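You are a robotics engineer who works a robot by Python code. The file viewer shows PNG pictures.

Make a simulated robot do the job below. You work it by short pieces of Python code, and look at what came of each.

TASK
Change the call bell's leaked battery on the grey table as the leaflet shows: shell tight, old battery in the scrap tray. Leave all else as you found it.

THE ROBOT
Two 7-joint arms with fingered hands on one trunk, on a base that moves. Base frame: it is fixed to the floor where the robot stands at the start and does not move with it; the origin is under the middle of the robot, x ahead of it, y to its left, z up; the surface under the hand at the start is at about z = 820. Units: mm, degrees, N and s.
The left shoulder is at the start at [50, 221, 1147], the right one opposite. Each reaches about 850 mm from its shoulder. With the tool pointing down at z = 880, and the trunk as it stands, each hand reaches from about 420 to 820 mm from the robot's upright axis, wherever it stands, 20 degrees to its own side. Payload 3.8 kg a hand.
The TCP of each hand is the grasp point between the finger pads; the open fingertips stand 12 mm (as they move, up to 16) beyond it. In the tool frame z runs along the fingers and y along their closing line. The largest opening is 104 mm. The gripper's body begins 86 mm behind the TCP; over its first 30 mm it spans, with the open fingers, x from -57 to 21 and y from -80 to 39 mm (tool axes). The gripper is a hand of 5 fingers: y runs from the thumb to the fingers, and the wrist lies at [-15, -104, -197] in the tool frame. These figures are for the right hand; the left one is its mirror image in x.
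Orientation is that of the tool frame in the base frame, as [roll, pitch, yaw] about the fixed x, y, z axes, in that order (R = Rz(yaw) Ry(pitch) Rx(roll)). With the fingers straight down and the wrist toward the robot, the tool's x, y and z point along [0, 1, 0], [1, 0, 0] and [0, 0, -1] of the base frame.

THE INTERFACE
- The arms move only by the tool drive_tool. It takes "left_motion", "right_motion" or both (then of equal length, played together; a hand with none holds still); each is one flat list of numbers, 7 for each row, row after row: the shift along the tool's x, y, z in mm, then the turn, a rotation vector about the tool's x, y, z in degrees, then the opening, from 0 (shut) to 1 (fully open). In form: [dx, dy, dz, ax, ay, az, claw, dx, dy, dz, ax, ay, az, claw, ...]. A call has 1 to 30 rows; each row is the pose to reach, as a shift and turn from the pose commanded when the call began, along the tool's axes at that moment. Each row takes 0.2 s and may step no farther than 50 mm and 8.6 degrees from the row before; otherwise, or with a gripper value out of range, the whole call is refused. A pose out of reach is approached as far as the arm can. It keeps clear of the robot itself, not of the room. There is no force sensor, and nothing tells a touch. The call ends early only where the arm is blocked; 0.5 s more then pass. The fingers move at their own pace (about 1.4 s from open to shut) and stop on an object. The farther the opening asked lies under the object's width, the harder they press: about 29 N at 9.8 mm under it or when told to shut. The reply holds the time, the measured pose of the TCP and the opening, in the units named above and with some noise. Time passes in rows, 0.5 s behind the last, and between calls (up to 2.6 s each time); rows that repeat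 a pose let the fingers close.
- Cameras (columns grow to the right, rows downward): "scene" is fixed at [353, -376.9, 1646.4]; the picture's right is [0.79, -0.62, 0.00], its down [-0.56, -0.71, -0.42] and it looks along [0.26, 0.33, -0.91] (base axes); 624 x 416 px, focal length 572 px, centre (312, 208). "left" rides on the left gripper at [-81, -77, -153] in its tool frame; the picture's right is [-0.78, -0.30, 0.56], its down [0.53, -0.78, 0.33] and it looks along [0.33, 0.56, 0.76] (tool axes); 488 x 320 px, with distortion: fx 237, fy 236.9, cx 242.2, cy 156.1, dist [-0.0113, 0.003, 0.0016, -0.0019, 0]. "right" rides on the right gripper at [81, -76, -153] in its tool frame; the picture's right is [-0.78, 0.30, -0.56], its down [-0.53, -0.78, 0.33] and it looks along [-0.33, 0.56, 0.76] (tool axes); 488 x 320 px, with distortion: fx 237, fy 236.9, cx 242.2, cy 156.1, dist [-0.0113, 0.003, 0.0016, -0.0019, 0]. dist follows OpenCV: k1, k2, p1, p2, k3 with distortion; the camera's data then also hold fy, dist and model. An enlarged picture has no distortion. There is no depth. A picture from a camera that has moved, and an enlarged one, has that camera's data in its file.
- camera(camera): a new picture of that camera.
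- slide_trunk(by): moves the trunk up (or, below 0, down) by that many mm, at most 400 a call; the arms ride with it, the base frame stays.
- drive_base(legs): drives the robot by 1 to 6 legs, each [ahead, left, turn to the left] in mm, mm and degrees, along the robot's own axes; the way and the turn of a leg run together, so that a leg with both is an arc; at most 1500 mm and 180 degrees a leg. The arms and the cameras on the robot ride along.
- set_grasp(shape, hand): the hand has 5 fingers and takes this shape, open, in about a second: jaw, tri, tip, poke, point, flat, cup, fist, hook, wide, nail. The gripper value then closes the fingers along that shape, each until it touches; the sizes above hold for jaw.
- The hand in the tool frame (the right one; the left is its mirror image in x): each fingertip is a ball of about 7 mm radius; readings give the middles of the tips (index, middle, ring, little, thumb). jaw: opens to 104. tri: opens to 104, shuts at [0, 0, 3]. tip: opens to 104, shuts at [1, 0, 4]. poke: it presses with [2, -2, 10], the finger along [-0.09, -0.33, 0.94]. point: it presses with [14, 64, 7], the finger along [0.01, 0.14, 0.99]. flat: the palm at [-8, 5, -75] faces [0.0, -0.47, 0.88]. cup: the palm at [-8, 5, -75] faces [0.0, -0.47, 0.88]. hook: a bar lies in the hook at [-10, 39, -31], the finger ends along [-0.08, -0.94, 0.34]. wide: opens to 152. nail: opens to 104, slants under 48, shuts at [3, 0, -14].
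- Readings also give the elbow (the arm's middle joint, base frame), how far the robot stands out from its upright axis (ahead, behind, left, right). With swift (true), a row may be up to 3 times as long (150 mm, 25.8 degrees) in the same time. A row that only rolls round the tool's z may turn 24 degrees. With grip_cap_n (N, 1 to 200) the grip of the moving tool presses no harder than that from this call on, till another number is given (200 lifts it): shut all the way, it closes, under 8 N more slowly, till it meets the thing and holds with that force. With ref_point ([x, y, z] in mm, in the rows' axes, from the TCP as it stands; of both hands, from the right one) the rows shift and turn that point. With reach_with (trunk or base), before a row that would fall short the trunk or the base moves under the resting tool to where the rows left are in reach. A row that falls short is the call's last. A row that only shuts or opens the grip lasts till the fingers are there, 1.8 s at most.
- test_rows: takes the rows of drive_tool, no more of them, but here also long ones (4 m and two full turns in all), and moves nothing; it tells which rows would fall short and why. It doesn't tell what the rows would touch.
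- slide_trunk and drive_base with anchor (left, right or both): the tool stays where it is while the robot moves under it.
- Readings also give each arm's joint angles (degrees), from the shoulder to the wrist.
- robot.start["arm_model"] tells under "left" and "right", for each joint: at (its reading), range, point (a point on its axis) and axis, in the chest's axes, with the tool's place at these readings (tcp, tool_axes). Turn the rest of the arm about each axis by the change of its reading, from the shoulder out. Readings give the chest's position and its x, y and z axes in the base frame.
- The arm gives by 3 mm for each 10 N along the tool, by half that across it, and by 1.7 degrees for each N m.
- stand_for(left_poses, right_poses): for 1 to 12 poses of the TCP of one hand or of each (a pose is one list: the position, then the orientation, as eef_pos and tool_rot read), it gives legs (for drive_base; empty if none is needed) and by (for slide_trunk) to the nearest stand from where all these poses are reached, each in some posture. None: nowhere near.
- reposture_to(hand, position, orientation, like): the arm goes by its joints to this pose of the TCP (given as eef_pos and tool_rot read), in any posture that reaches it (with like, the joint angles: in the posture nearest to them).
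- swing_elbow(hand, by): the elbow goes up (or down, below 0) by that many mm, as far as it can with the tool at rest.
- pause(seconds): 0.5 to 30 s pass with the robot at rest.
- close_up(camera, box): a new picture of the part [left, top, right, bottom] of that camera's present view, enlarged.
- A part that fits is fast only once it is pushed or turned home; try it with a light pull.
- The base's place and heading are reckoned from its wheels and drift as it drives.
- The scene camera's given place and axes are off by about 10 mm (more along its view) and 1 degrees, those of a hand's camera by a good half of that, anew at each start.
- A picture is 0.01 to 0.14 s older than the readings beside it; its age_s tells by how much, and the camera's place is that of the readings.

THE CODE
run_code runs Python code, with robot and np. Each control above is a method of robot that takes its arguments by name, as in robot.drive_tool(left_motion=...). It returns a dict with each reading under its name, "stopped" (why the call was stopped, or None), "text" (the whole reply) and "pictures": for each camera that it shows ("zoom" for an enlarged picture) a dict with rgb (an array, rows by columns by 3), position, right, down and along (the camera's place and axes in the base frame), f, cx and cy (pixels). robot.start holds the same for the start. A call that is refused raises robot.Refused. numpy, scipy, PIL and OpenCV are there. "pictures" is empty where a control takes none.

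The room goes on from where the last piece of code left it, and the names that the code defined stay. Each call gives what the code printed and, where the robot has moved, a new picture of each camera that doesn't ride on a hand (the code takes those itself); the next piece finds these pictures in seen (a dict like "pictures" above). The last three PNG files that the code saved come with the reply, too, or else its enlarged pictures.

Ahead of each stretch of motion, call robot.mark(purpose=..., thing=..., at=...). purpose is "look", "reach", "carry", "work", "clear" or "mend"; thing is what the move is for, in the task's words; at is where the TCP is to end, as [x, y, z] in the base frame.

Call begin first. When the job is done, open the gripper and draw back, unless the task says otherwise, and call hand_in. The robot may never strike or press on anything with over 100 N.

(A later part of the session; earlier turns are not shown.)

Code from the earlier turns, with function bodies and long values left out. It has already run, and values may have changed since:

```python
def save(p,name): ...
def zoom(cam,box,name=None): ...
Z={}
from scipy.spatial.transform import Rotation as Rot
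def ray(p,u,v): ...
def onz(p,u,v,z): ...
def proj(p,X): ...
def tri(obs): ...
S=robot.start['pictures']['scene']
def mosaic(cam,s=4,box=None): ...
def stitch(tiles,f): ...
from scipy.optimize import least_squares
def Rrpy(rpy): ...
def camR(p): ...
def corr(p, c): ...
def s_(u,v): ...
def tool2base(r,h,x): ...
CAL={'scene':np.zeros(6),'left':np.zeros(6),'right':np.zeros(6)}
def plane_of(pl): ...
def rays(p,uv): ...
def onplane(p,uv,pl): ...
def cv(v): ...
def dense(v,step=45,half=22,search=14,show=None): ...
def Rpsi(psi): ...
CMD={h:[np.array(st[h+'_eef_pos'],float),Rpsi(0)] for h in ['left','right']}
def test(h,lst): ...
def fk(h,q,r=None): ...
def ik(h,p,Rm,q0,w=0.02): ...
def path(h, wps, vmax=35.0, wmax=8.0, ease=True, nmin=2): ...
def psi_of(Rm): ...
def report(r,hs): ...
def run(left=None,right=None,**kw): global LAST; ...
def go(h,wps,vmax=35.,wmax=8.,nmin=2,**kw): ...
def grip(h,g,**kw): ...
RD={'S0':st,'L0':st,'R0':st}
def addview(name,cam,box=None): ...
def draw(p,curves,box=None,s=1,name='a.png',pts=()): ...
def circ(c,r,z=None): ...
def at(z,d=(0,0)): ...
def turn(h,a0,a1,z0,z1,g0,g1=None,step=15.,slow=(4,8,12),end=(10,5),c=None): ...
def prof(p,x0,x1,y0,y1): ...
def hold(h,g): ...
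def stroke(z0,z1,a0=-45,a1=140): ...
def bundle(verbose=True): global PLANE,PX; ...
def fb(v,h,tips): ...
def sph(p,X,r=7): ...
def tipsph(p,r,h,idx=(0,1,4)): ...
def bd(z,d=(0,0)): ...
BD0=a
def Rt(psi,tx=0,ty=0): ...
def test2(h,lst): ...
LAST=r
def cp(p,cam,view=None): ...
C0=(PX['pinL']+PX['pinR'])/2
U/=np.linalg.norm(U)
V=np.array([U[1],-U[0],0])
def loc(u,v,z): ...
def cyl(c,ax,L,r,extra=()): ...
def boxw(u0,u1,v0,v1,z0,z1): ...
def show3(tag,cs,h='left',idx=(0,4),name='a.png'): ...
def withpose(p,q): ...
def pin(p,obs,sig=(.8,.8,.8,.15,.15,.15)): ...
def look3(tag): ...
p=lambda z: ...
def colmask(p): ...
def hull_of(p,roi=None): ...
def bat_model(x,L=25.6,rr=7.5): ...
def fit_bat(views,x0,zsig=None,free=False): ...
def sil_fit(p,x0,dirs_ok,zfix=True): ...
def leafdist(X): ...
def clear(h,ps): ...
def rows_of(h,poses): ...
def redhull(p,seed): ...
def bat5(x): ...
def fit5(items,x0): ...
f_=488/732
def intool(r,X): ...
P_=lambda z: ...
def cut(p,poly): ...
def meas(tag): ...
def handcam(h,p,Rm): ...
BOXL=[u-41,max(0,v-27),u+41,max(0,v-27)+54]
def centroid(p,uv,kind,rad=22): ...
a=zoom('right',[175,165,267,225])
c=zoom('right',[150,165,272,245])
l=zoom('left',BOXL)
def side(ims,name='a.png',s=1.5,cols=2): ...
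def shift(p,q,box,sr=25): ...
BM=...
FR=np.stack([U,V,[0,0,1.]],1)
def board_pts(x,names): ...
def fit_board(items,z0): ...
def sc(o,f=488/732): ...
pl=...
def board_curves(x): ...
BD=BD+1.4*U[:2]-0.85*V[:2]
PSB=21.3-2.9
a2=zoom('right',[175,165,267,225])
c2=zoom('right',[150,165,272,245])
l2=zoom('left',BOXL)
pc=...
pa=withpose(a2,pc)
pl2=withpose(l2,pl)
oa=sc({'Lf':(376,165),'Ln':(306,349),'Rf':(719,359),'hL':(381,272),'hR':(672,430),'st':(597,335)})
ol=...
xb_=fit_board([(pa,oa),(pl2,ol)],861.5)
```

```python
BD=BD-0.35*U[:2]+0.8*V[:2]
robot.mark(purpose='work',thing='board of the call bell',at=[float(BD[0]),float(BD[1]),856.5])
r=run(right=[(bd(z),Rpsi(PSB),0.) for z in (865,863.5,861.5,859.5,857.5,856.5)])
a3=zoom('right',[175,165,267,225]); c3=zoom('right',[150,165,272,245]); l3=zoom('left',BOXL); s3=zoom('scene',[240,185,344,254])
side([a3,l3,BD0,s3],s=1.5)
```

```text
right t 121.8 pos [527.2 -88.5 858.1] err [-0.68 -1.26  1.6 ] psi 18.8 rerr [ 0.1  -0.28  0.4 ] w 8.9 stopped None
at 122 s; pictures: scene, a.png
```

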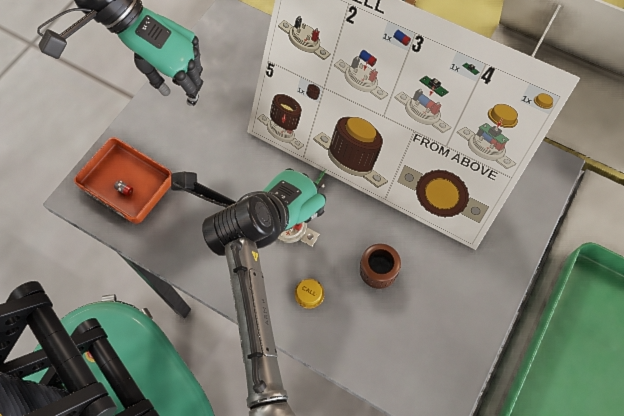

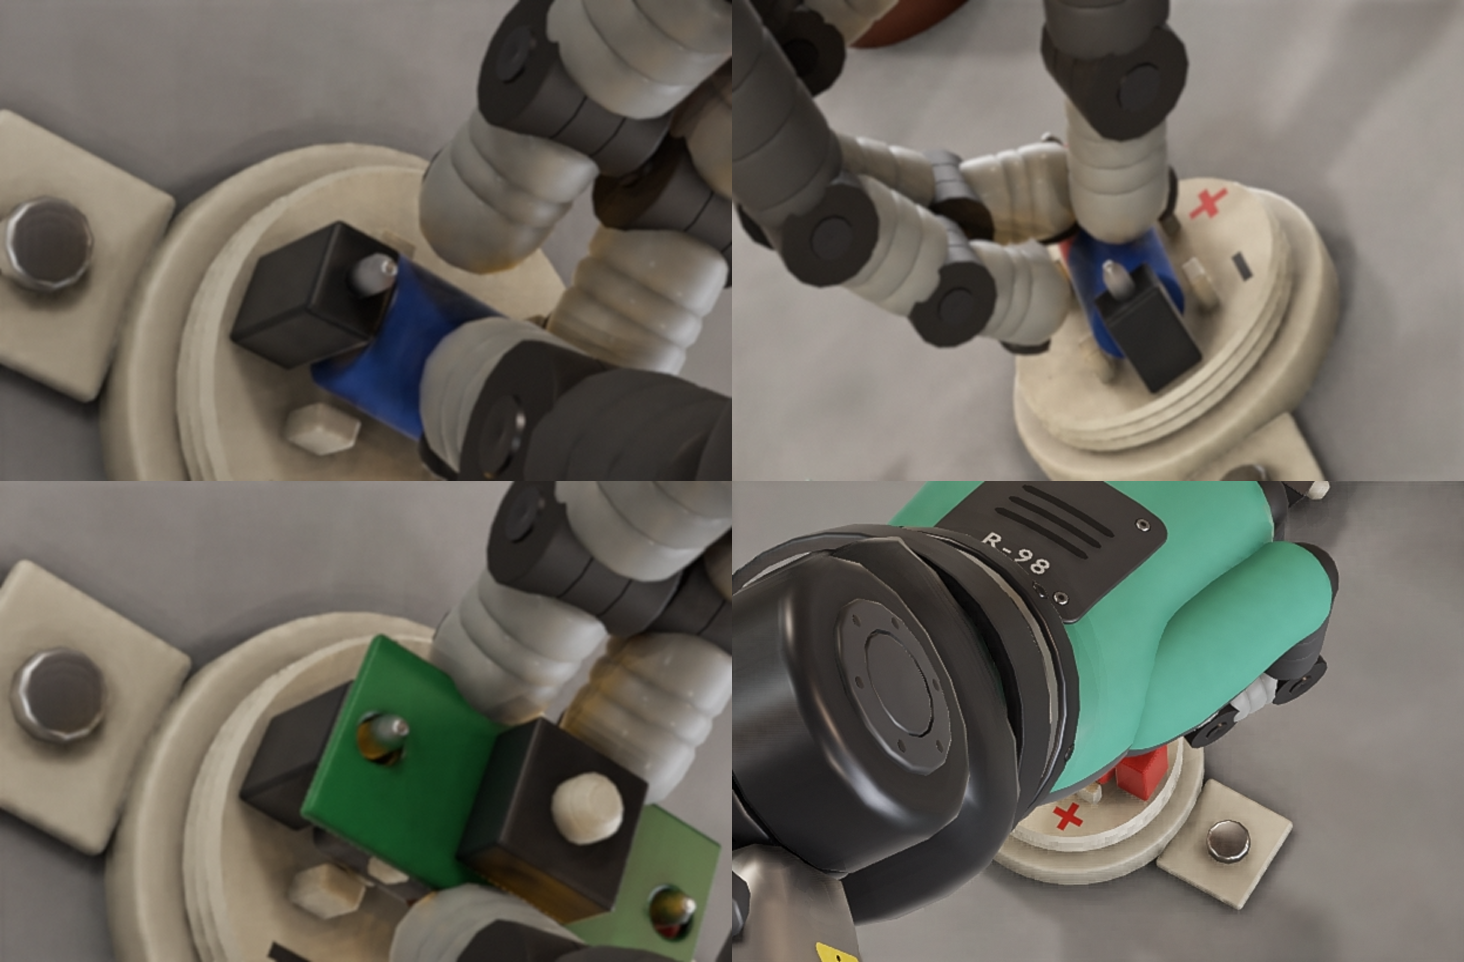

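```python
print(r['right_fingertips'])
Z['f1']=zoom('scene',[280,140,384,209],'a.png')
R_=robot.camera(camera='right')['pictures']['right']; L_=robot.camera(camera='left')['pictures']['left']
side([R_,L_],'b.png',s=2)
```

```text
[[8.3, 8.1, 3.1], [-9.0, 5.9, -0.1], [-24.3, -4.8, -65.0], [-37.1, -5.6, -70.5], [1.2, -1.6, -1.1]]
at 122 s; pictures: a.png, b.png
```

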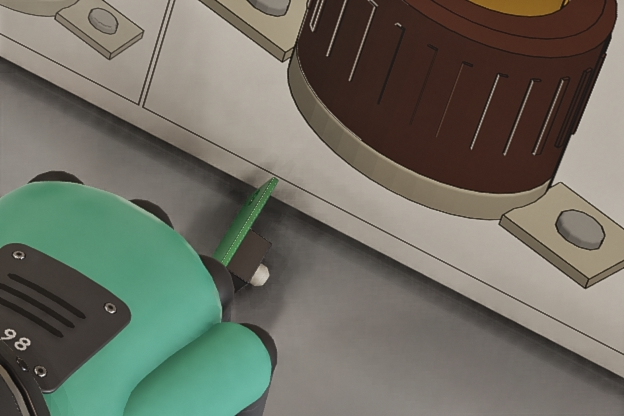

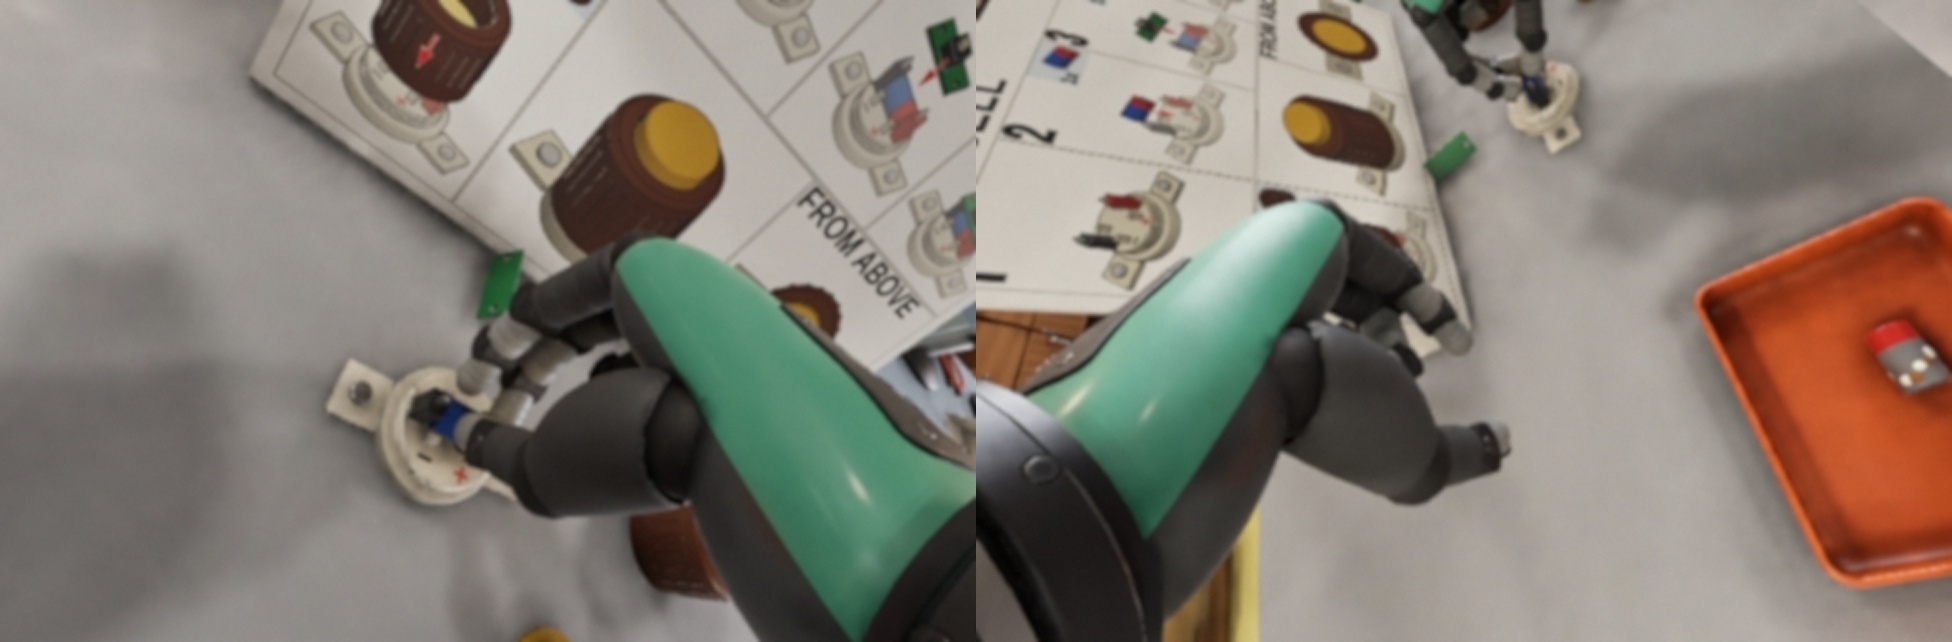

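```python
Z['f1R']=zoom('right',[215,115,297,169]); Z['f1L']=zoom('left',[197,52,279,106]); Z['f1S']=zoom('scene',[290,160,356,204]); RD['f1']=LAST
side([Z['f1R'],Z['f1L'],Z['f1S']],s=2)
```

```text
at 122 s; pictures: a.png
```

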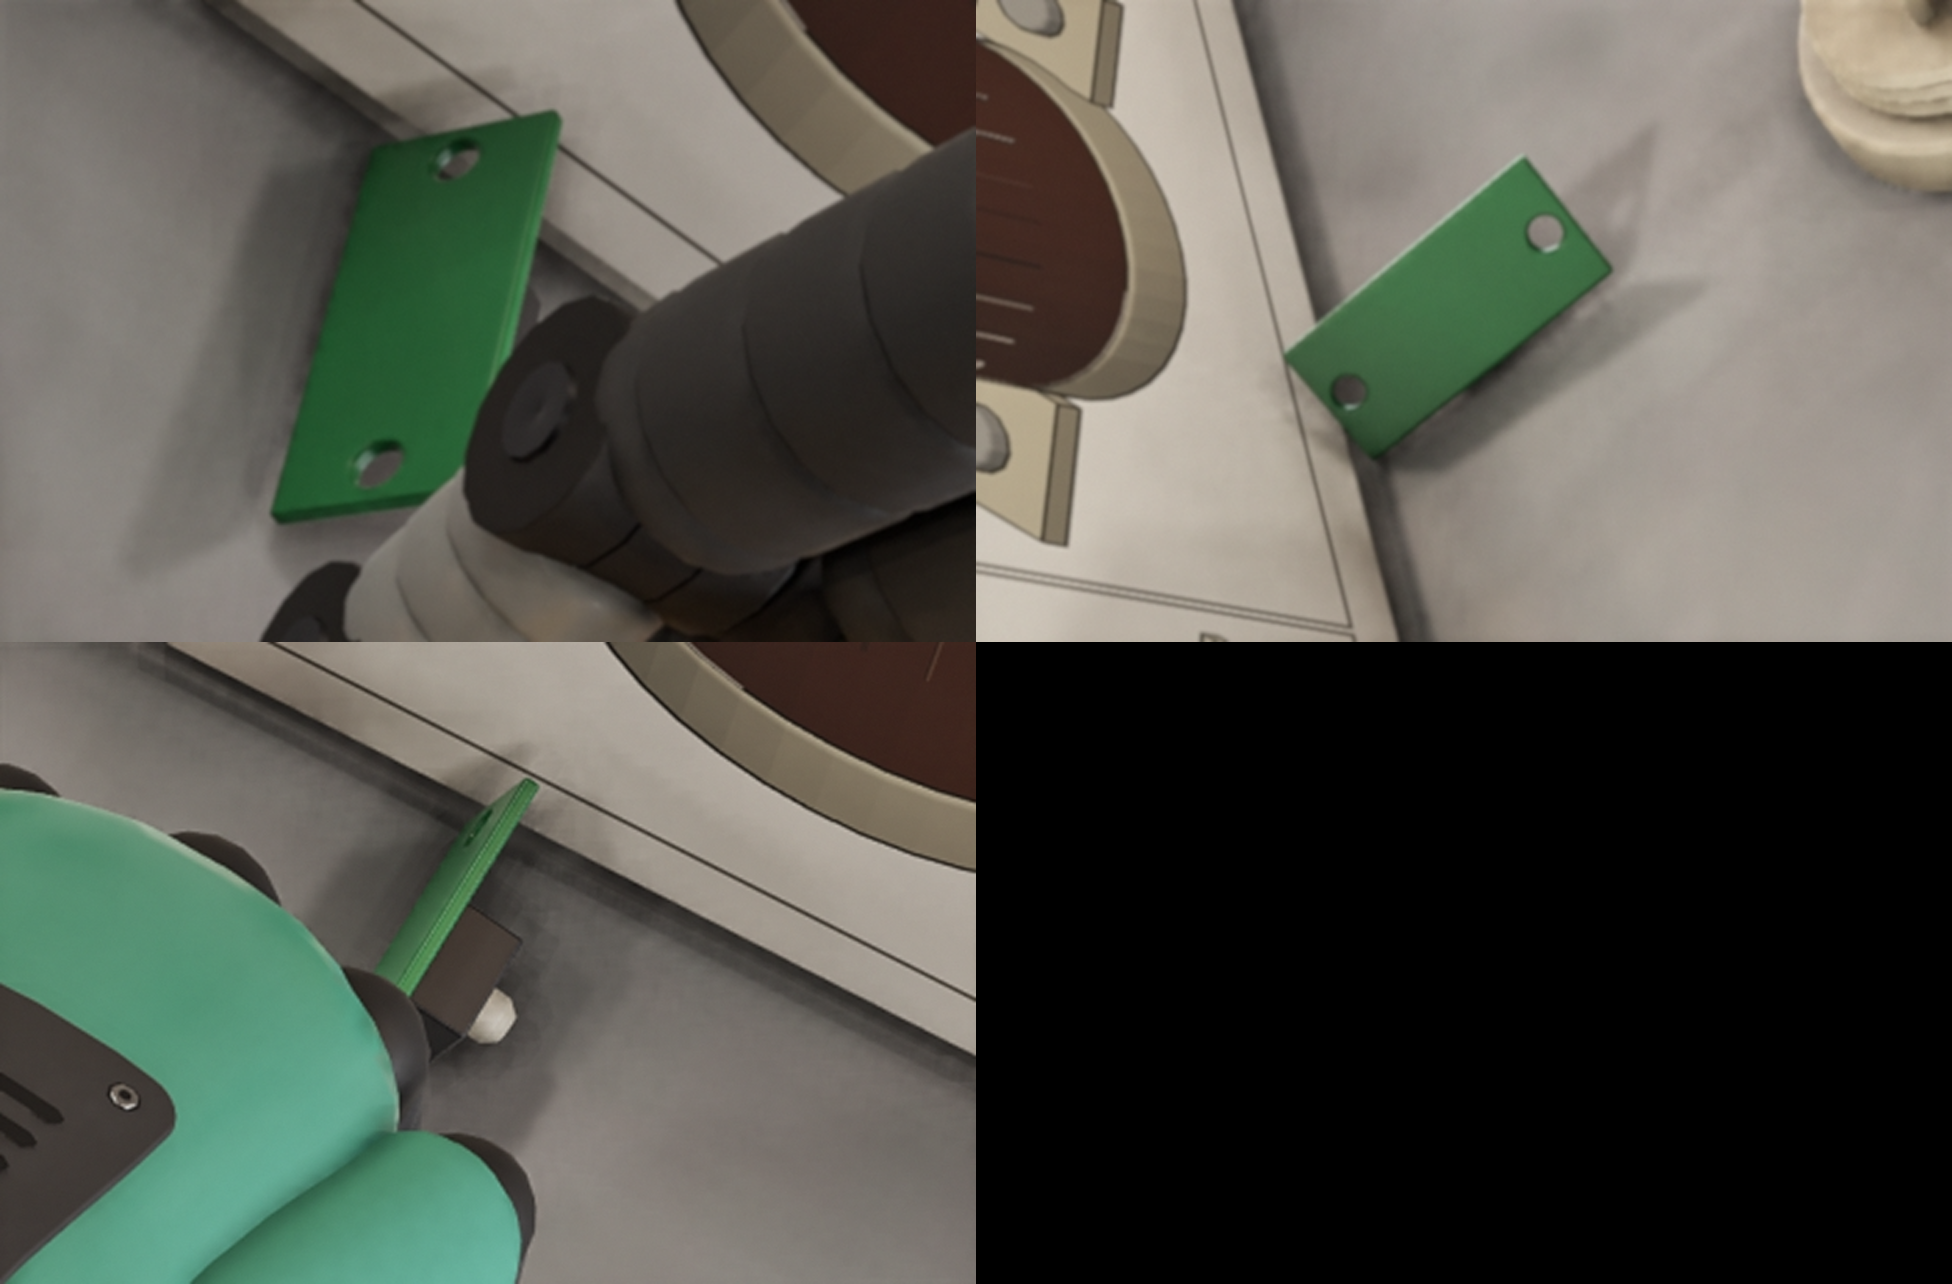

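```python
# board body frame: x along the length, y across, z toward the switch; origin at the middle of its top face
TH=2.0
def bpts(x,P): return np.array(x[:3])+np.atleast_2d(P)@Rot.from_rotvec(x[3:6]).as_matrix().T
def bcurves(x):
    rect=lambda a,b,z:np.array([[a,b,z],[a,-b,z],[-a,-b,z],[-a,b,z],[a,b,z]])
    return [bpts(x,rect(22,9.85,0)),bpts(x,rect(22,9.85,-TH)),bpts(x,np.vstack([rect(6,6,0),rect(6,6,7)])),bpts(x,circ([0,0,11.25],2.6)),bpts(x,circ([18.1,0,-TH/2],2.4)),bpts(x,circ([-18.1,0,-TH/2],2.4))]
pfR=cp(Z['f1R'],'right'); pfL=withpose(Z['f1L'],pl); pfS=cp(Z['f1S'],'scene')
pts={'farlow':[(pfR,370/2,150/2),(pfL,(1376-976)/2,458/2)],'farup':[(pfR,552/2,111/2),(pfL,(1286-976)/2,357/2),(pfS,526*624/976,(779-642)*416/642)],
'nearlow':[(pfR,273/2,514/2),(pfL,(1612-976)/2,268/2)],'holefar':[(pfR,456/2,160/2),(pfL,(1349-976)/2,391/2)],'holenear':[(pfR,378/2,462/2),(pfL,(1545-976)/2,233/2)]}
W={n_:tri(o) for n_,o in pts.items()}
for n_ in W: print(n_,W[n_][0],np.round(W[n_][1],1))
ex_=W['holefar'][0]-W['holenear'][0]; ex_/=np.linalg.norm(ex_); ey_=W['farup'][0]-W['farlow'][0]; ey_-=ex_*(ey_@ex_); ey_/=np.linalg.norm(ey_); ez_=np.cross(ex_,ey_)
print(ex_,ey_,ez_)
x0=np.concatenate([(W['holefar'][0]+W['holenear'][0])/2+ez_*TH,Rot.from_matrix(np.stack([ex_,ey_,ez_],1)).as_rotvec()])
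MP={'farlow':(22,-9.85,-TH),'farup':(22,9.85,-TH),'nearlow':(-22,-9.85,-TH),'holefar':(18.1,0,-TH),'holenear':(-18.1,0,-TH)}
obs=[(p,MP[n_],u,v) for n_,o in pts.items() for p,u,v in o]+[(pfL,(-22,9.85,-TH),(1524-976)/2,158/2),(pfS,(0,0,11.25),505*624/976,(1024-642)*416/642),(pfS,(6,6,7),522*624/976,(940-642)*416/642),(pfS,(-6,6,7),466*624/976,(1036-642)*416/642)]
def fitb(obs,x0):
    s=least_squares(lambda x:np.concatenate([proj(p,bpts(x,m))[0]-[u,v] for p,m,u,v in obs]),x0,loss='soft_l1'); Rm=Rot.from_rotvec(s.x[3:]).as_matrix()
    print('centre',s.x[:3],'\naxes',Rm.T,'rms',np.sqrt(np.mean(s.fun**2)).round(2)); return s.x
xf=fitb(obs,x0)
print(bpts(xf,[(22,-9.85,0),(-22,-9.85,0),(0,-6,7),(0,-3,11),(22,9.85,0),(0,9.85,0)]))
print('to leaflet',leafdist(bpts(xf,[(22,-9.85,0),(22,9.85,0),(0,0,0)])))
side([draw(p,bcurves(xf),None,2,None) for p in (pfR,pfL,pfS)],s=1.3,cols=3)
```

```text
farlow [625.69 -46.6  821.29] [0.5 0.5]
farup [630.1  -54.06 838.25] [0.6 0.4 0.2]
nearlow [585.77 -63.6  823.29] [0.6 0.6]
holefar [624.8  -52.09 829.92] [0.5 0.5]
holenear [591.68 -65.75 831.46] [0.5 0.5]
[ 0.92  0.38 -0.04] [ 0.21 -0.4   0.89] [ 0.32 -0.83 -0.45]
centre [609.5  -60.95 829.1 ] 
axes [[ 0.92  0.4  -0.05]
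 [ 0.21 -0.37  0.91]
 [ 0.34 -0.84 -0.42]] rms 2.5
[[627.62 -48.65 819.05]
 [587.26 -66.03 821.3 ]
 [610.62 -64.65 820.73]
 [612.6  -69.12 821.77]
 [631.73 -55.88 836.9 ]
 [611.55 -64.57 838.03]]
to leaflet [ 7.73  5.56 23.18]
at 122 s; pictures: a.png
```

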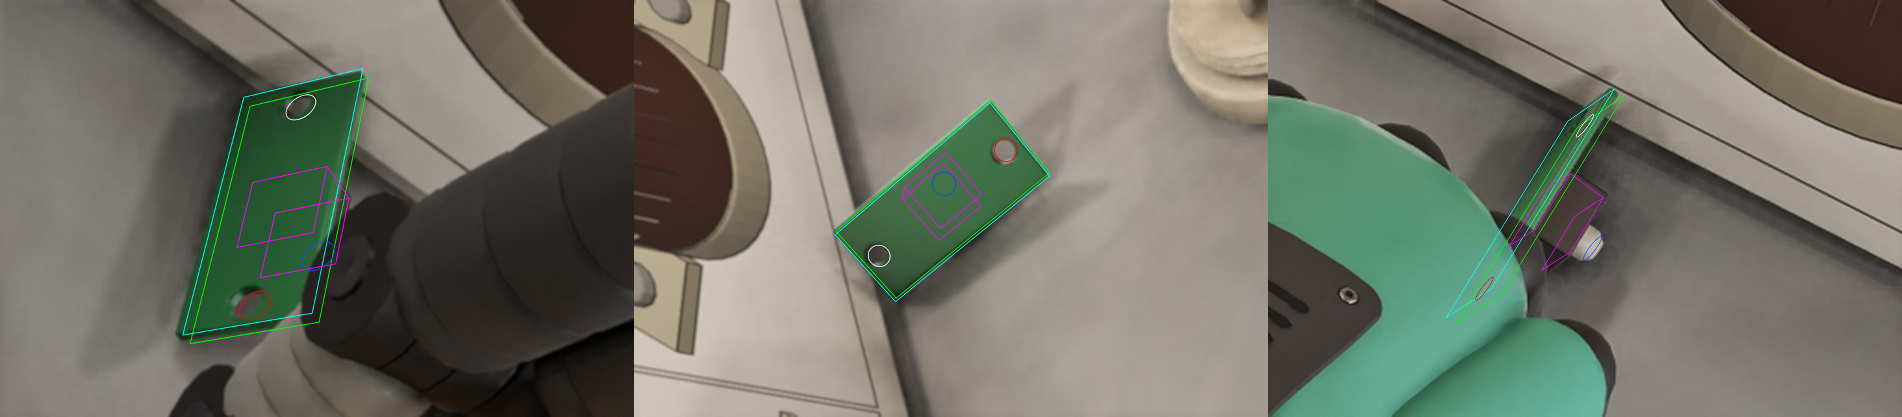

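```python
Rb=Rot.from_rotvec(xf[3:]).as_matrix()
hb=np.degrees(np.arctan2(Rb[1,0],Rb[0,0])); print('heading',hb)
def Rt2(psi,tx,ty): # lean about the horizontal board axis, then pitch about the pinch line
    return Rpsi(psi)@Rot.from_rotvec(np.radians([tx,0,0])).as_matrix()@Rot.from_rotvec(np.radians([0,ty,0])).as_matrix()
PSG=hb-90
RG=Rt2(PSG,8,28)
PG=bpts(xf,(-15,4.0,-1))[0]; print(PG)
TG=PG-RG@np.array([-0.3,-0.5,3.5]); print(TG)
RL=Rt2(-60,-42,0); TL=np.array([520,20,846.])
pre=TG-RG[:,2]*30
wp=[([545,10,915],Rt2(PSG,4,14),0.3),(pre,RG,0.26),(TG,RG,0.24),(TG+[-14,-5,25],RG,0.),([555,-20,890],Rt2(-64,-15,15),0.),(TL+[0,0,15],RL,0),(TL,RL,0),(TL-RL[:,2]*30,RL,0.3)]
clear('left',[(np.array(w[0]),w[1],w[2]) for w in wp])
test2('left',[(np.array(w[0]),w[1]) for w in wp])
q=np.array(LAST['left_joint angles'])
for w in wp:
    q,e=ik('left',np.array(w[0],float),w[1],q); P_=fk('left',q)[2]; print(q.round(),round(e,1),'elbow',P_[3].round(),'wrist',P_[5].round(),'cam',(w[0]+w[1]@[-86,-85,-164]).round())
```

```text
heading 23.304054008310704
[596.23 -67.51 833.92]
[595.34 -68.92 837.05]
leaflet clearance [ 27.  30.  48.  53.  48.  71.  71. 111. 145. 203.]
every row is in reach
[ 78.  32. -71.  98.  65. -66.  -9.] 0.0 elbow [ 301.  353. 1067.] wrist [ 479.   80. 1117.] cam [ 402.   30. 1059.]
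[ 79.  12. -81.  81.  45. -62.  -5.] 0.0 elbow [ 328.  255. 1056.] wrist [ 480.  -37. 1057.] cam [416. -74. 979.]
[ 77.  12. -82.  78.  45. -58.  -6.] 0.0 elbow [ 324.  255. 1047.] wrist [ 492.  -29. 1031.] cam [427. -65. 952.]
[ 79.  13. -81.  83.  45. -62.  -4.] 0.0 elbow [ 327.  259. 1055.] wrist [ 478.  -34. 1056.] cam [413. -70. 977.]
[ 68.  36. -70. 103.  53. -43.  -1.] 0.0 elbow [ 273.  373. 1030.] wrist [ 456.  100. 1051.] cam [ 391.   30. 1000.]
[ 76.  53. -98. 103.  45.  12.  24.] 0.0 elbow [ 232.  439. 1069.] wrist [428. 209. 938.] cam [359. 127. 926.]
[ 74.  52. -98. 101.  44.  13.  23.] 0.0 elbow [ 233.  435. 1061.] wrist [428. 209. 923.] cam [359. 127. 911.]
[  77.   57. -100.  106.   42.   13.   26.] 0.0 elbow [ 219.  452. 1079.] wrist [418. 226. 945.] cam [349. 144. 933.]
at 122 s; pictures: scene
```

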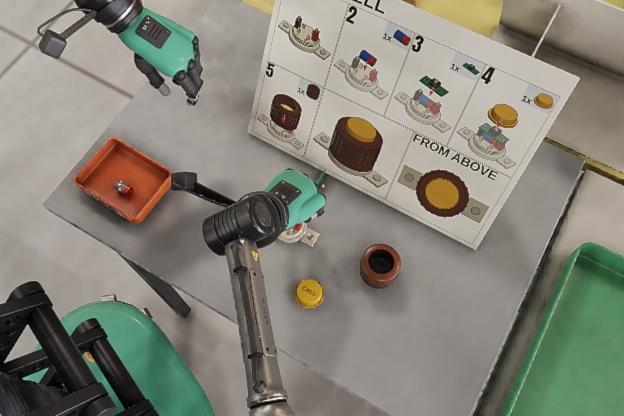

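```python
robot.mark(purpose='mend',thing='board of the call bell',at=[585,-275,908])
ps=[(bd(z),Rpsi(PSB),0.) for z in (861,869)]
CM=[CMD['right'][0].copy(),CMD['right'][1].copy()]; CMD['right']=[bd(869),Rpsi(PSB)]
ps+=path('right',[(bd(895,(3,-8)),24,0.1),([585,-275,908],70,0.5)],vmax=32); CMD['right']=CM
r=run(right=ps)
s1=zoom('scene',[240,185,344,254]); Z['f2S']=zoom('scene',[290,160,356,204])
u,v=proj(cp(robot.camera(camera='right')['pictures']['right'],'right'),xf[:3])[0]; print(u,v); BOXF=[u-41,v-27,u+41,v+27]
Z['f2R']=zoom('right',BOXF); Z['f2L']=zoom('left',[197,52,279,106])
side([s1,draw(cp(Z['f2S'],'scene'),bcurves(xf),None,1.5,None),draw(cp(Z['f2R'],'right'),bcurves(xf),None,1.5,None),draw(withpose(Z['f2L'],pl),bcurves(xf),None,1.5,None)])
```

```text
right t 124.6 pos [ 584.8 -275.7  906.6] err [-0.2 -0.7 -1.4] psi 70.3 rerr [0.03 0.09 0.3 ] w 49.4 stopped None
227.68863787299037 70.87681653273923
at 125 s; pictures: scene, a.png
```

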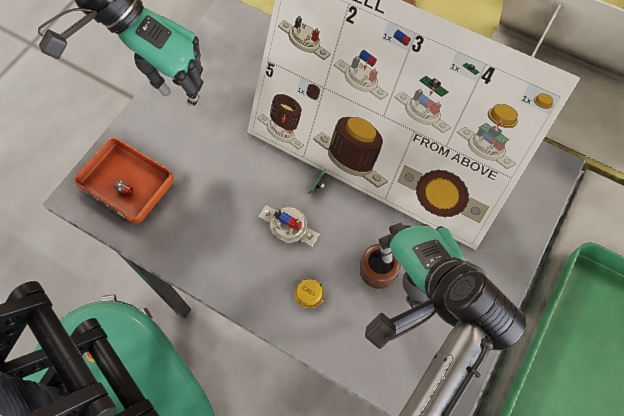

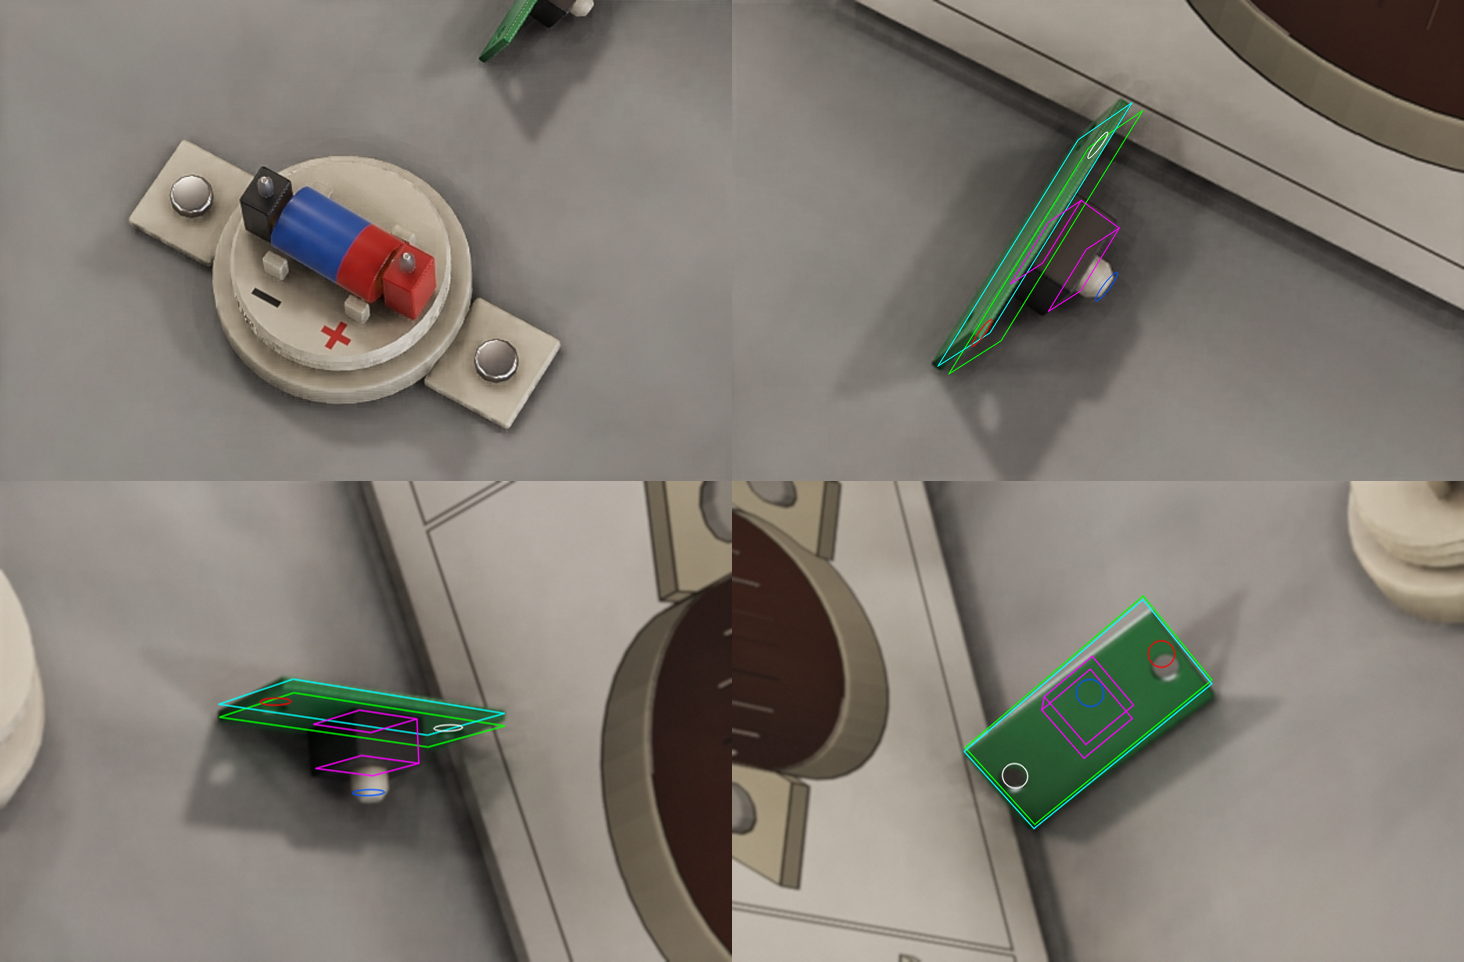

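```python
PG=np.array([595.7,-66.9,832.8]); TG=PG-RG@np.array([-0.3,-0.5,3.5])+[0.7,0,0]
pre=TG-RG[:,2]*22
robot.mark(purpose='mend',thing='board of the call bell',at=[float(x) for x in TG])
ps=path('left',[([545,10,912],Rt2(PSG,4,14),0.28),(TG-RG[:,2]*45,RG,0.24),(pre,RG,0.23)],vmax=28)
clear('left',ps)
r=run(left=ps); print(r['left_fingertips'])
def lookf(tag):
    Z[tag+'R']=zoom('right',BOXF); Z[tag+'L']=zoom('left',[215,150,317,217]); Z[tag+'S']=zoom('scene',[275,150,379,219]); RD[tag]=LAST
lookf('g1')
side([draw(cp(Z['g1'+x],cm),bcurves(xf)[:3]+tipsph(cp(Z['g1'+x],cm),LAST,'left',(0,4)),None,1.5,None,pts=[PG]) for x,cm in (('L','left'),('R','right'),('S','scene'))])
```

```text
leaflet clearance [ 42.  47.  66.  71.  66.  89.  92. 134. 163. 221.]
left t 127.4 pos [587.  -77.4 855.1] err [-0.09 -2.52 -0.07] psi -66.7 rerr [-0.12 -0.04 -0.04] w 23.8 stopped None
[[-0.2, 19.2, 4.4], [8.8, -3.0, -46.7], [24.2, -7.0, -55.9], [35.7, -7.7, -62.2], [-0.3, -19.7, 2.9]]
at 127 s; pictures: scene, a.png
```

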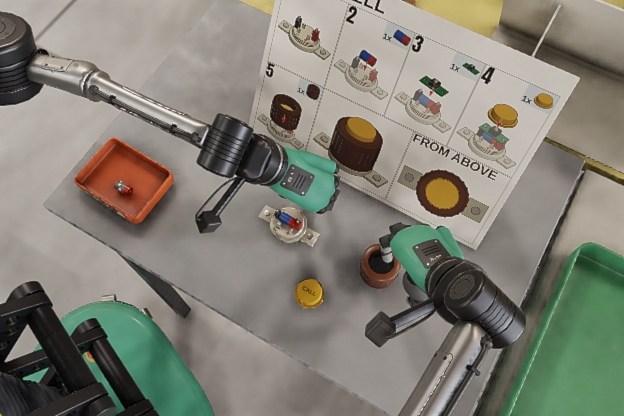

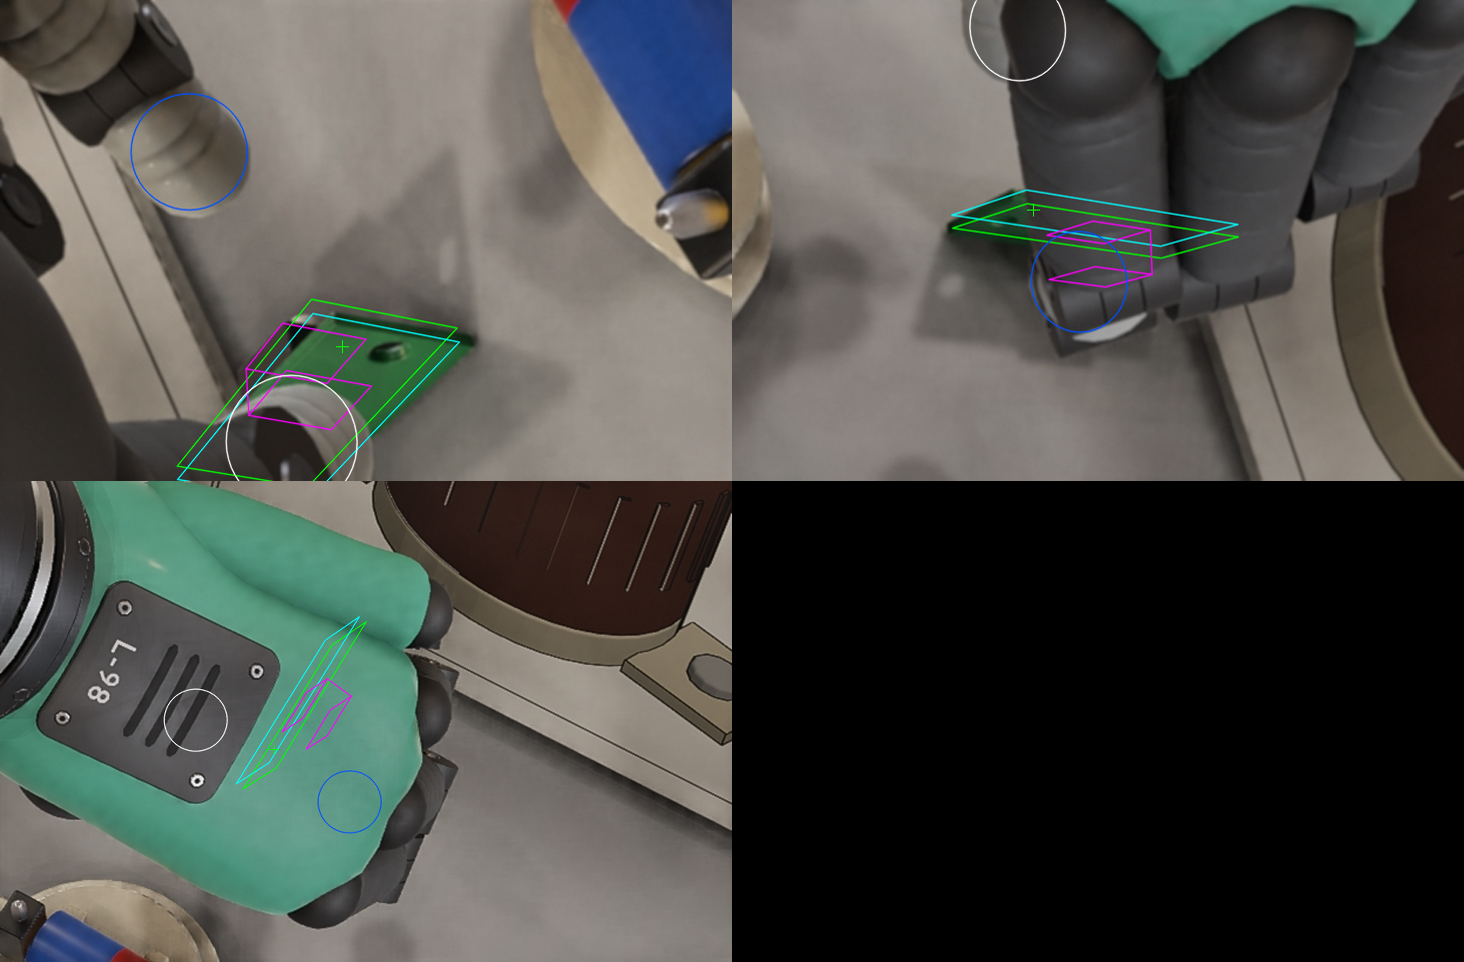

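```python
TG2=TG+[-0.5,0.5,0]
r=run(left=[(TG2-RG[:,2]*s_,RG,0.22) for s_ in (15,7,2,0)]+[(TG2,RG,0.)],grip_cap_n=7)
print(r['left_fingertips'])
Z['g2L']=zoom('left',[215,150,317,217]); Z['g2R']=zoom('right',BOXF); RD['g2']=LAST
side([Z['g2L'],Z['g2R']])
```

```text
left t 129.7 pos [594.6 -66.9 836. ] err [-0.41  0.91  0.07] psi -66.7 rerr [-0.12 -0.04 -0.04] w 0.1 stopped None
[[-1.5, 3.6, 4.0], [8.6, -2.7, -48.0], [24.2, -7.0, -55.9], [35.7, -7.7, -62.2], [-0.4, -8.9, 2.5]]
at 130 s; pictures: scene, a.png
```

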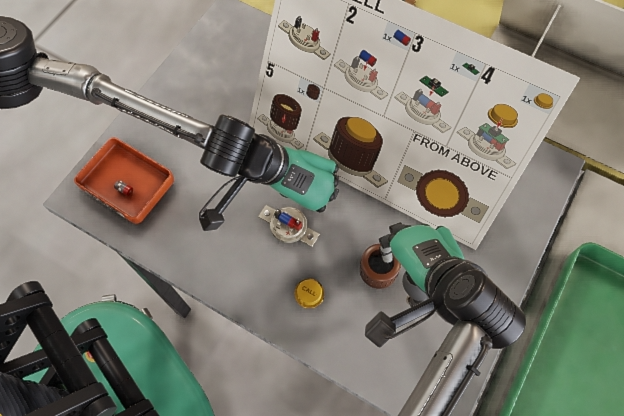

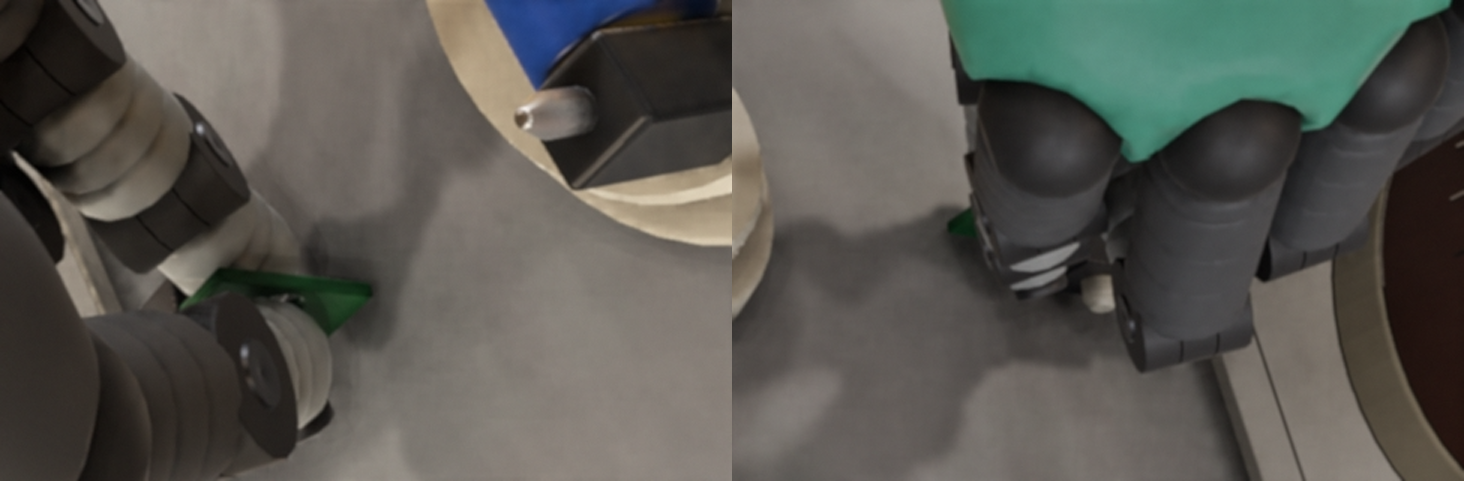

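```python
robot.mark(purpose='mend',thing='board of the call bell',at=[555,-22,885])
ps=path('left',[(TG2+[-4,-1.5,6],RG,0.),(TG2+[-12,-2,26],RG,0.),([556,-22,884],Rt2(-64,-12,16),0.)],vmax=13,wmax=6)
r=run(left=ps); print(r['left_fingertips'])
Z['g3L']=zoom('left',[200,150,322,230]); RD['g3']=LAST
u,v=proj(cp(robot.camera(camera='right')['pictures']['right'],'right'),CMD['left'][0])[0]; print(u,v)
Z['g3R']=zoom('right',[u-41,max(0,v-22),u+41,max(0,v-22)+54])
u,v=proj(corr(S,CAL['scene']),CMD['left'][0])[0]; Z['g3S']=zoom('scene',[u-52,v-35,u+52,v+34])
side([Z['g3L'],Z['g3R'],Z['g3S']])
```

```text
left t 131.7 pos [555.2 -22.6 884.8] err [-0.8 -0.6  0.8] psi -63.9 rerr [-0.16 -0.16  0.13] w 0.1 stopped None
[[-2.0, 4.7, 3.9], [9.4, -1.9, -57.3], [24.7, -4.5, -65.1], [37.0, -5.8, -69.9], [-0.3, -7.4, 2.8]]
214.24254804173296 0.8344911924925782
at 132 s; pictures: scene, a.png
```

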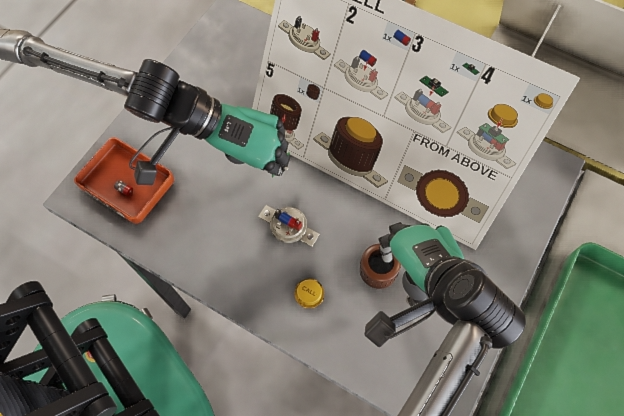

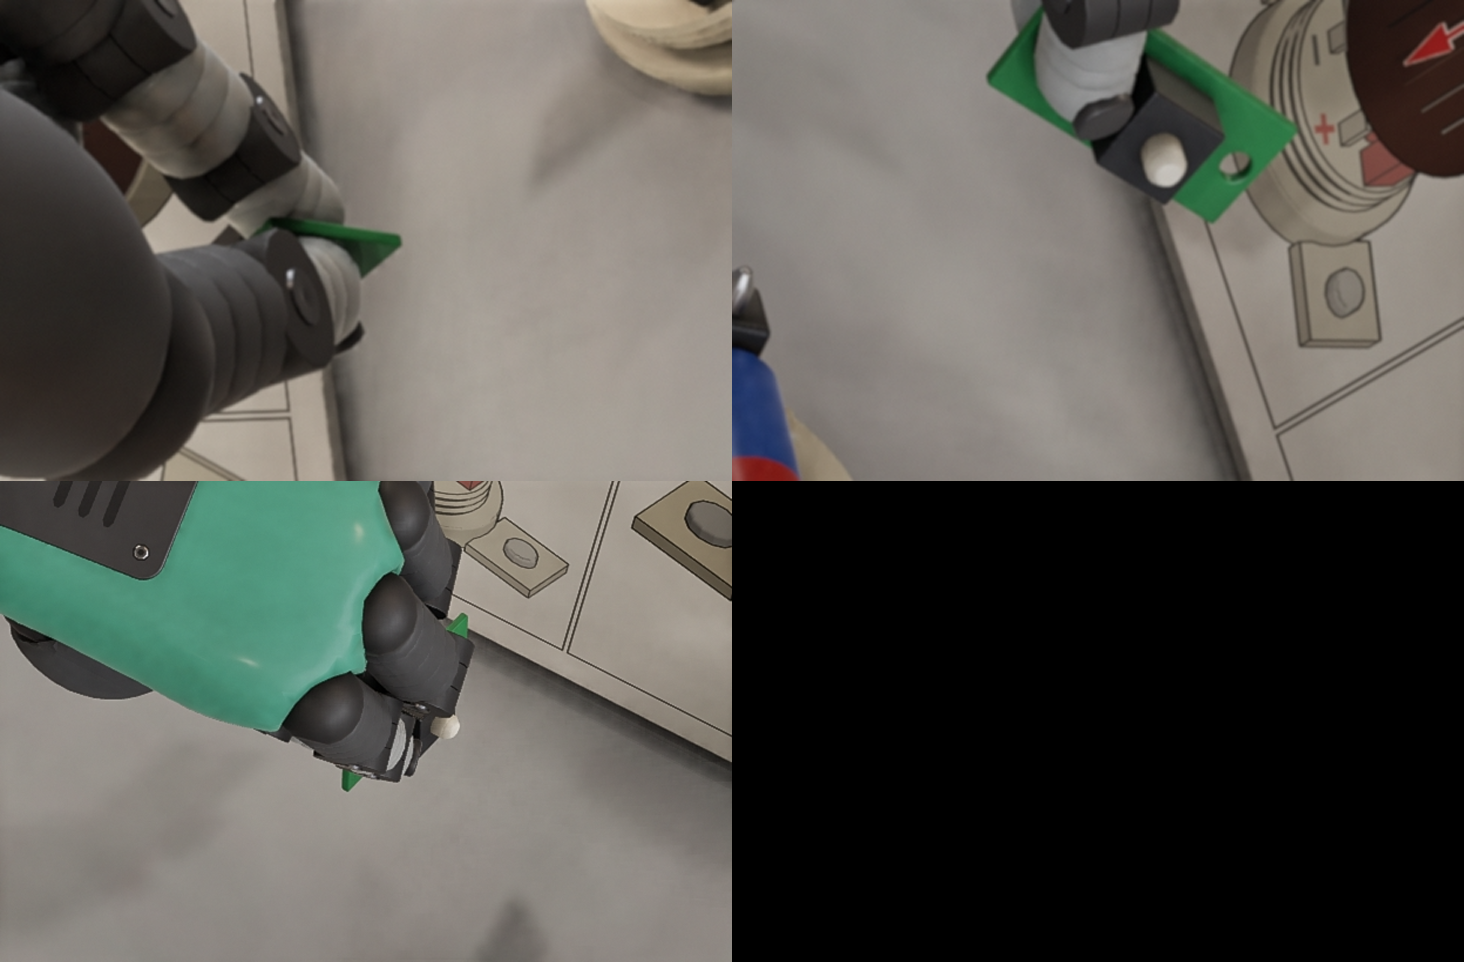

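```python
pgR=cp(Z['g3R'],'right'); pgL=cp(Z['g3L'],'left'); pgS=cp(Z['g3S'],'scene'); fs=624/732
obs=[(pgR,(22,9.85,0),(1295-732)*f_,130*f_),(pgR,(22,-9.85,0),(1213-732)*f_,222*f_),(pgR,(-22,-9.85,0),(988-732)*f_,79*f_),(pgR,(18.1,0,0),(1235-732)*f_,165*f_),(pgR,(0,0,11.25),(1166-732)*f_,171*f_),
(pgR,(6,6,7),(1223-732)*f_,137*f_),(pgR,(6,-6,7),(1168-732)*f_,203*f_),(pgR,(-6,-6,7),(1096-732)*f_,160*f_),
(pgL,(-22,-9.85,0),401*f_,235*f_),(pgL,(-22,9.85,0),272*f_,217*f_),
(pgS,(-22,-9.85,0),348*fs,(791-481)*416/481),(pgS,(22,9.85,0),466*fs,(615-481)*416/481),(pgS,(0,0,11.25),453*fs,(728-481)*416/481)]
Rn=Rrpy(LAST['left_tool_rot']); pn=np.array(LAST['left_eef_pos']); Rd=Rn@RG.T
xg=fitb(obs,np.concatenate([pn+Rd@(xf[:3]-TG2),Rot.from_matrix(Rd@Rb).as_rotvec()]))
side([draw(p,bcurves(xg),None,1.5,None) for p in (pgL,pgR)])
Bt=Rn.T@Rot.from_rotvec(xg[3:]).as_matrix(); bt=Rn.T@(xg[:3]-pn); print('in tool',bt,Bt.T)
CORN=np.array([(a_,b_,-TH) for a_ in (22,-22) for b_ in (9.85,-9.85)])
for tx,ty in [(-42,0),(-48,0),(-55,0),(-48,-10),(-55,-10),(-55,-20)]:
    Rm=Rt2(-60,tx,ty); c_=(Rm@(bt[:,None]+Bt@CORN.T)).T; nz=(Rm@Bt)[:,2]; low=c_[:,2].min()
    cg=Rm@(bt+Bt@[0,0,1.5])
    print(tx,ty,'normal elev',np.degrees(np.arcsin(nz[2])).round(),'corner z',c_[:,2].round(1),'thumb tip low',((Rm@[0,-8,3])[2]-9-low).round(1),'wrist low',((Rm@[15,-104,-197])[2]-60-low).round(),'cam low',((Rm@[-86,-85,-164])[2]-28-low).round(),'thumb base',((Rm@[0,-68,-90])[2]-low).round())
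```

```text
centre [569.88 -18.57 873.02] 
axes [[ 0.93  0.29 -0.21]
 [ 0.19  0.08  0.98]
 [ 0.3  -0.95  0.02]] rms 2.29
in tool [11.02  0.29 15.78] [[ 0.86  0.1   0.49]
 [ 0.46  0.22 -0.86]
 [-0.19  0.97  0.14]]
-42 0 normal elev 33.0 corner z [-11.5 -26.9   1.7 -13.8] thumb tip low 10.3 wrist low 44.0 cam low 64.0 thumb base 48.0
-48 0 normal elev 39.0 corner z [ -9.9 -24.5   1.3 -13.2] thumb tip low 7.5 wrist low 19.0 cam low 43.0 thumb base 34.0
-55 0 normal elev 45.0 corner z [ -8.  -21.3   0.8 -12.4] thumb tip low 4.0 wrist low -11.0 cam low 18.0 thumb base 17.0
-48 -10 normal elev 40.0 corner z [-13.8 -27.1   1.6 -11.7] thumb tip low 10.2 wrist low 18.0 cam low 54.0 thumb base 36.0
-55 -10 normal elev 47.0 corner z [-11.4 -23.6   1.1 -11.1] thumb tip low 6.3 wrist low -12.0 cam low 27.0 thumb base 19.0
-55 -20 normal elev 49.0 corner z [-14.3 -25.1   1.3  -9.6] thumb tip low 8.0 wrist low -17.0 cam low 33.0 thumb base 18.0
at 132 s; pictures: a.png
```

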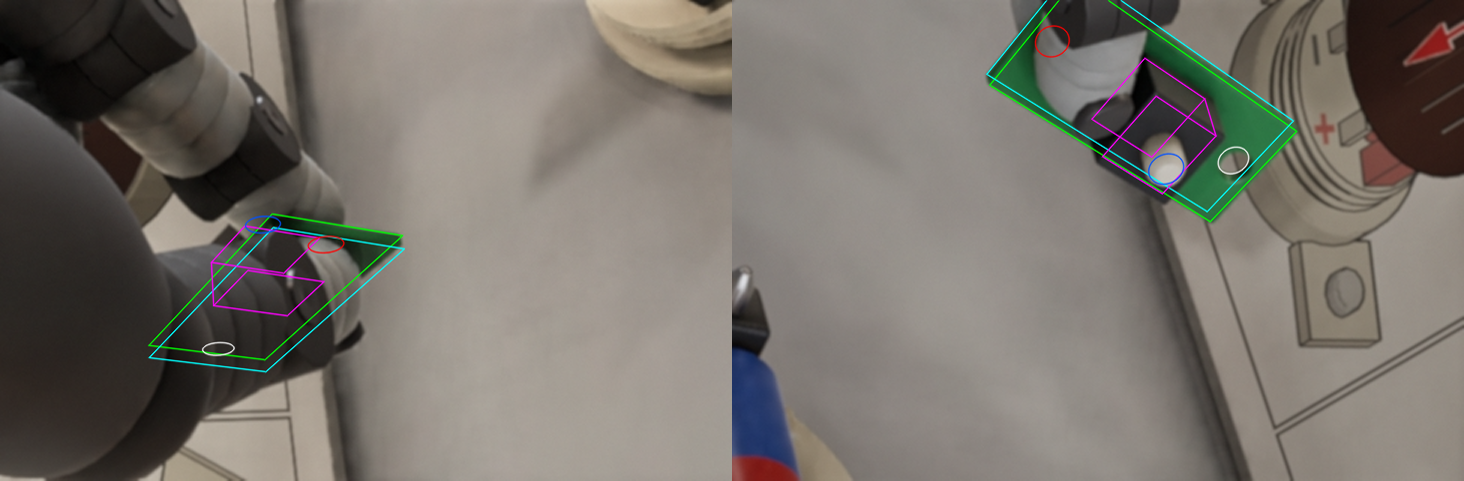

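```python
RL=Rt2(-72,-45,-5)
low=(RL@(bt[:,None]+Bt@CORN.T)).T[:,2].min(); TL=np.array([522,15,820.5-low]); print(TL)
robot.mark(purpose='mend',thing='board of the call bell',at=[float(x) for x in TL])
ps=path('left',[([532,5,876],Rt2(-69,-33,2),0.),(TL+[0,0,8],RL,0.)],vmax=14,wmax=7)+[(TL+[0,0,2],RL,0.),(TL+[0,0,-0.5],RL,0.)]
clear('left',ps); t=robot.test_rows(left_motion=rows_of('left',ps))['text']; print(t)
if t.startswith('every'):
    r=run(left=ps); print(r['left_fingertips'],r['left_elbow'])
    u,v=proj(corr(S,CAL['scene']),TL)[0]; BOXQ=[u-52,v-35,u+52,v+34]
    side([zoom('left',[200,150,322,230]),zoom('right',[140,0,222,54]),zoom('scene',BOXQ)])
```

```text
[522.    15.   847.74]
leaflet clearance [ 71.  64.  89.  65.  43.  58.  46.  78. 113. 182.]
every row is in reach
left fingertips at the last pose, as now bent (base frame): [[521.0, 8.0, 849.0], [521.0, 59.0, 887.0], [535.0, 70.0, 889.0], [546.0, 77.0, 891.0], [520.0, 18.0, 841.0]]
left t 133.7 pos [521.2  14.2 846.5] err [-0.8  -0.8  -0.74] psi -71.7 rerr [-0.13  0.14  0.15] w 0.1 stopped None
[[-2.0, 4.7, 3.9], [9.4, -1.9, -57.3], [25.0, -3.0, -65.4], [37.0, -5.8, -69.9], [-0.3, -7.4, 2.8]] [199.3, 381.4, 949.8]
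at 134 s; pictures: scene, a.png
```

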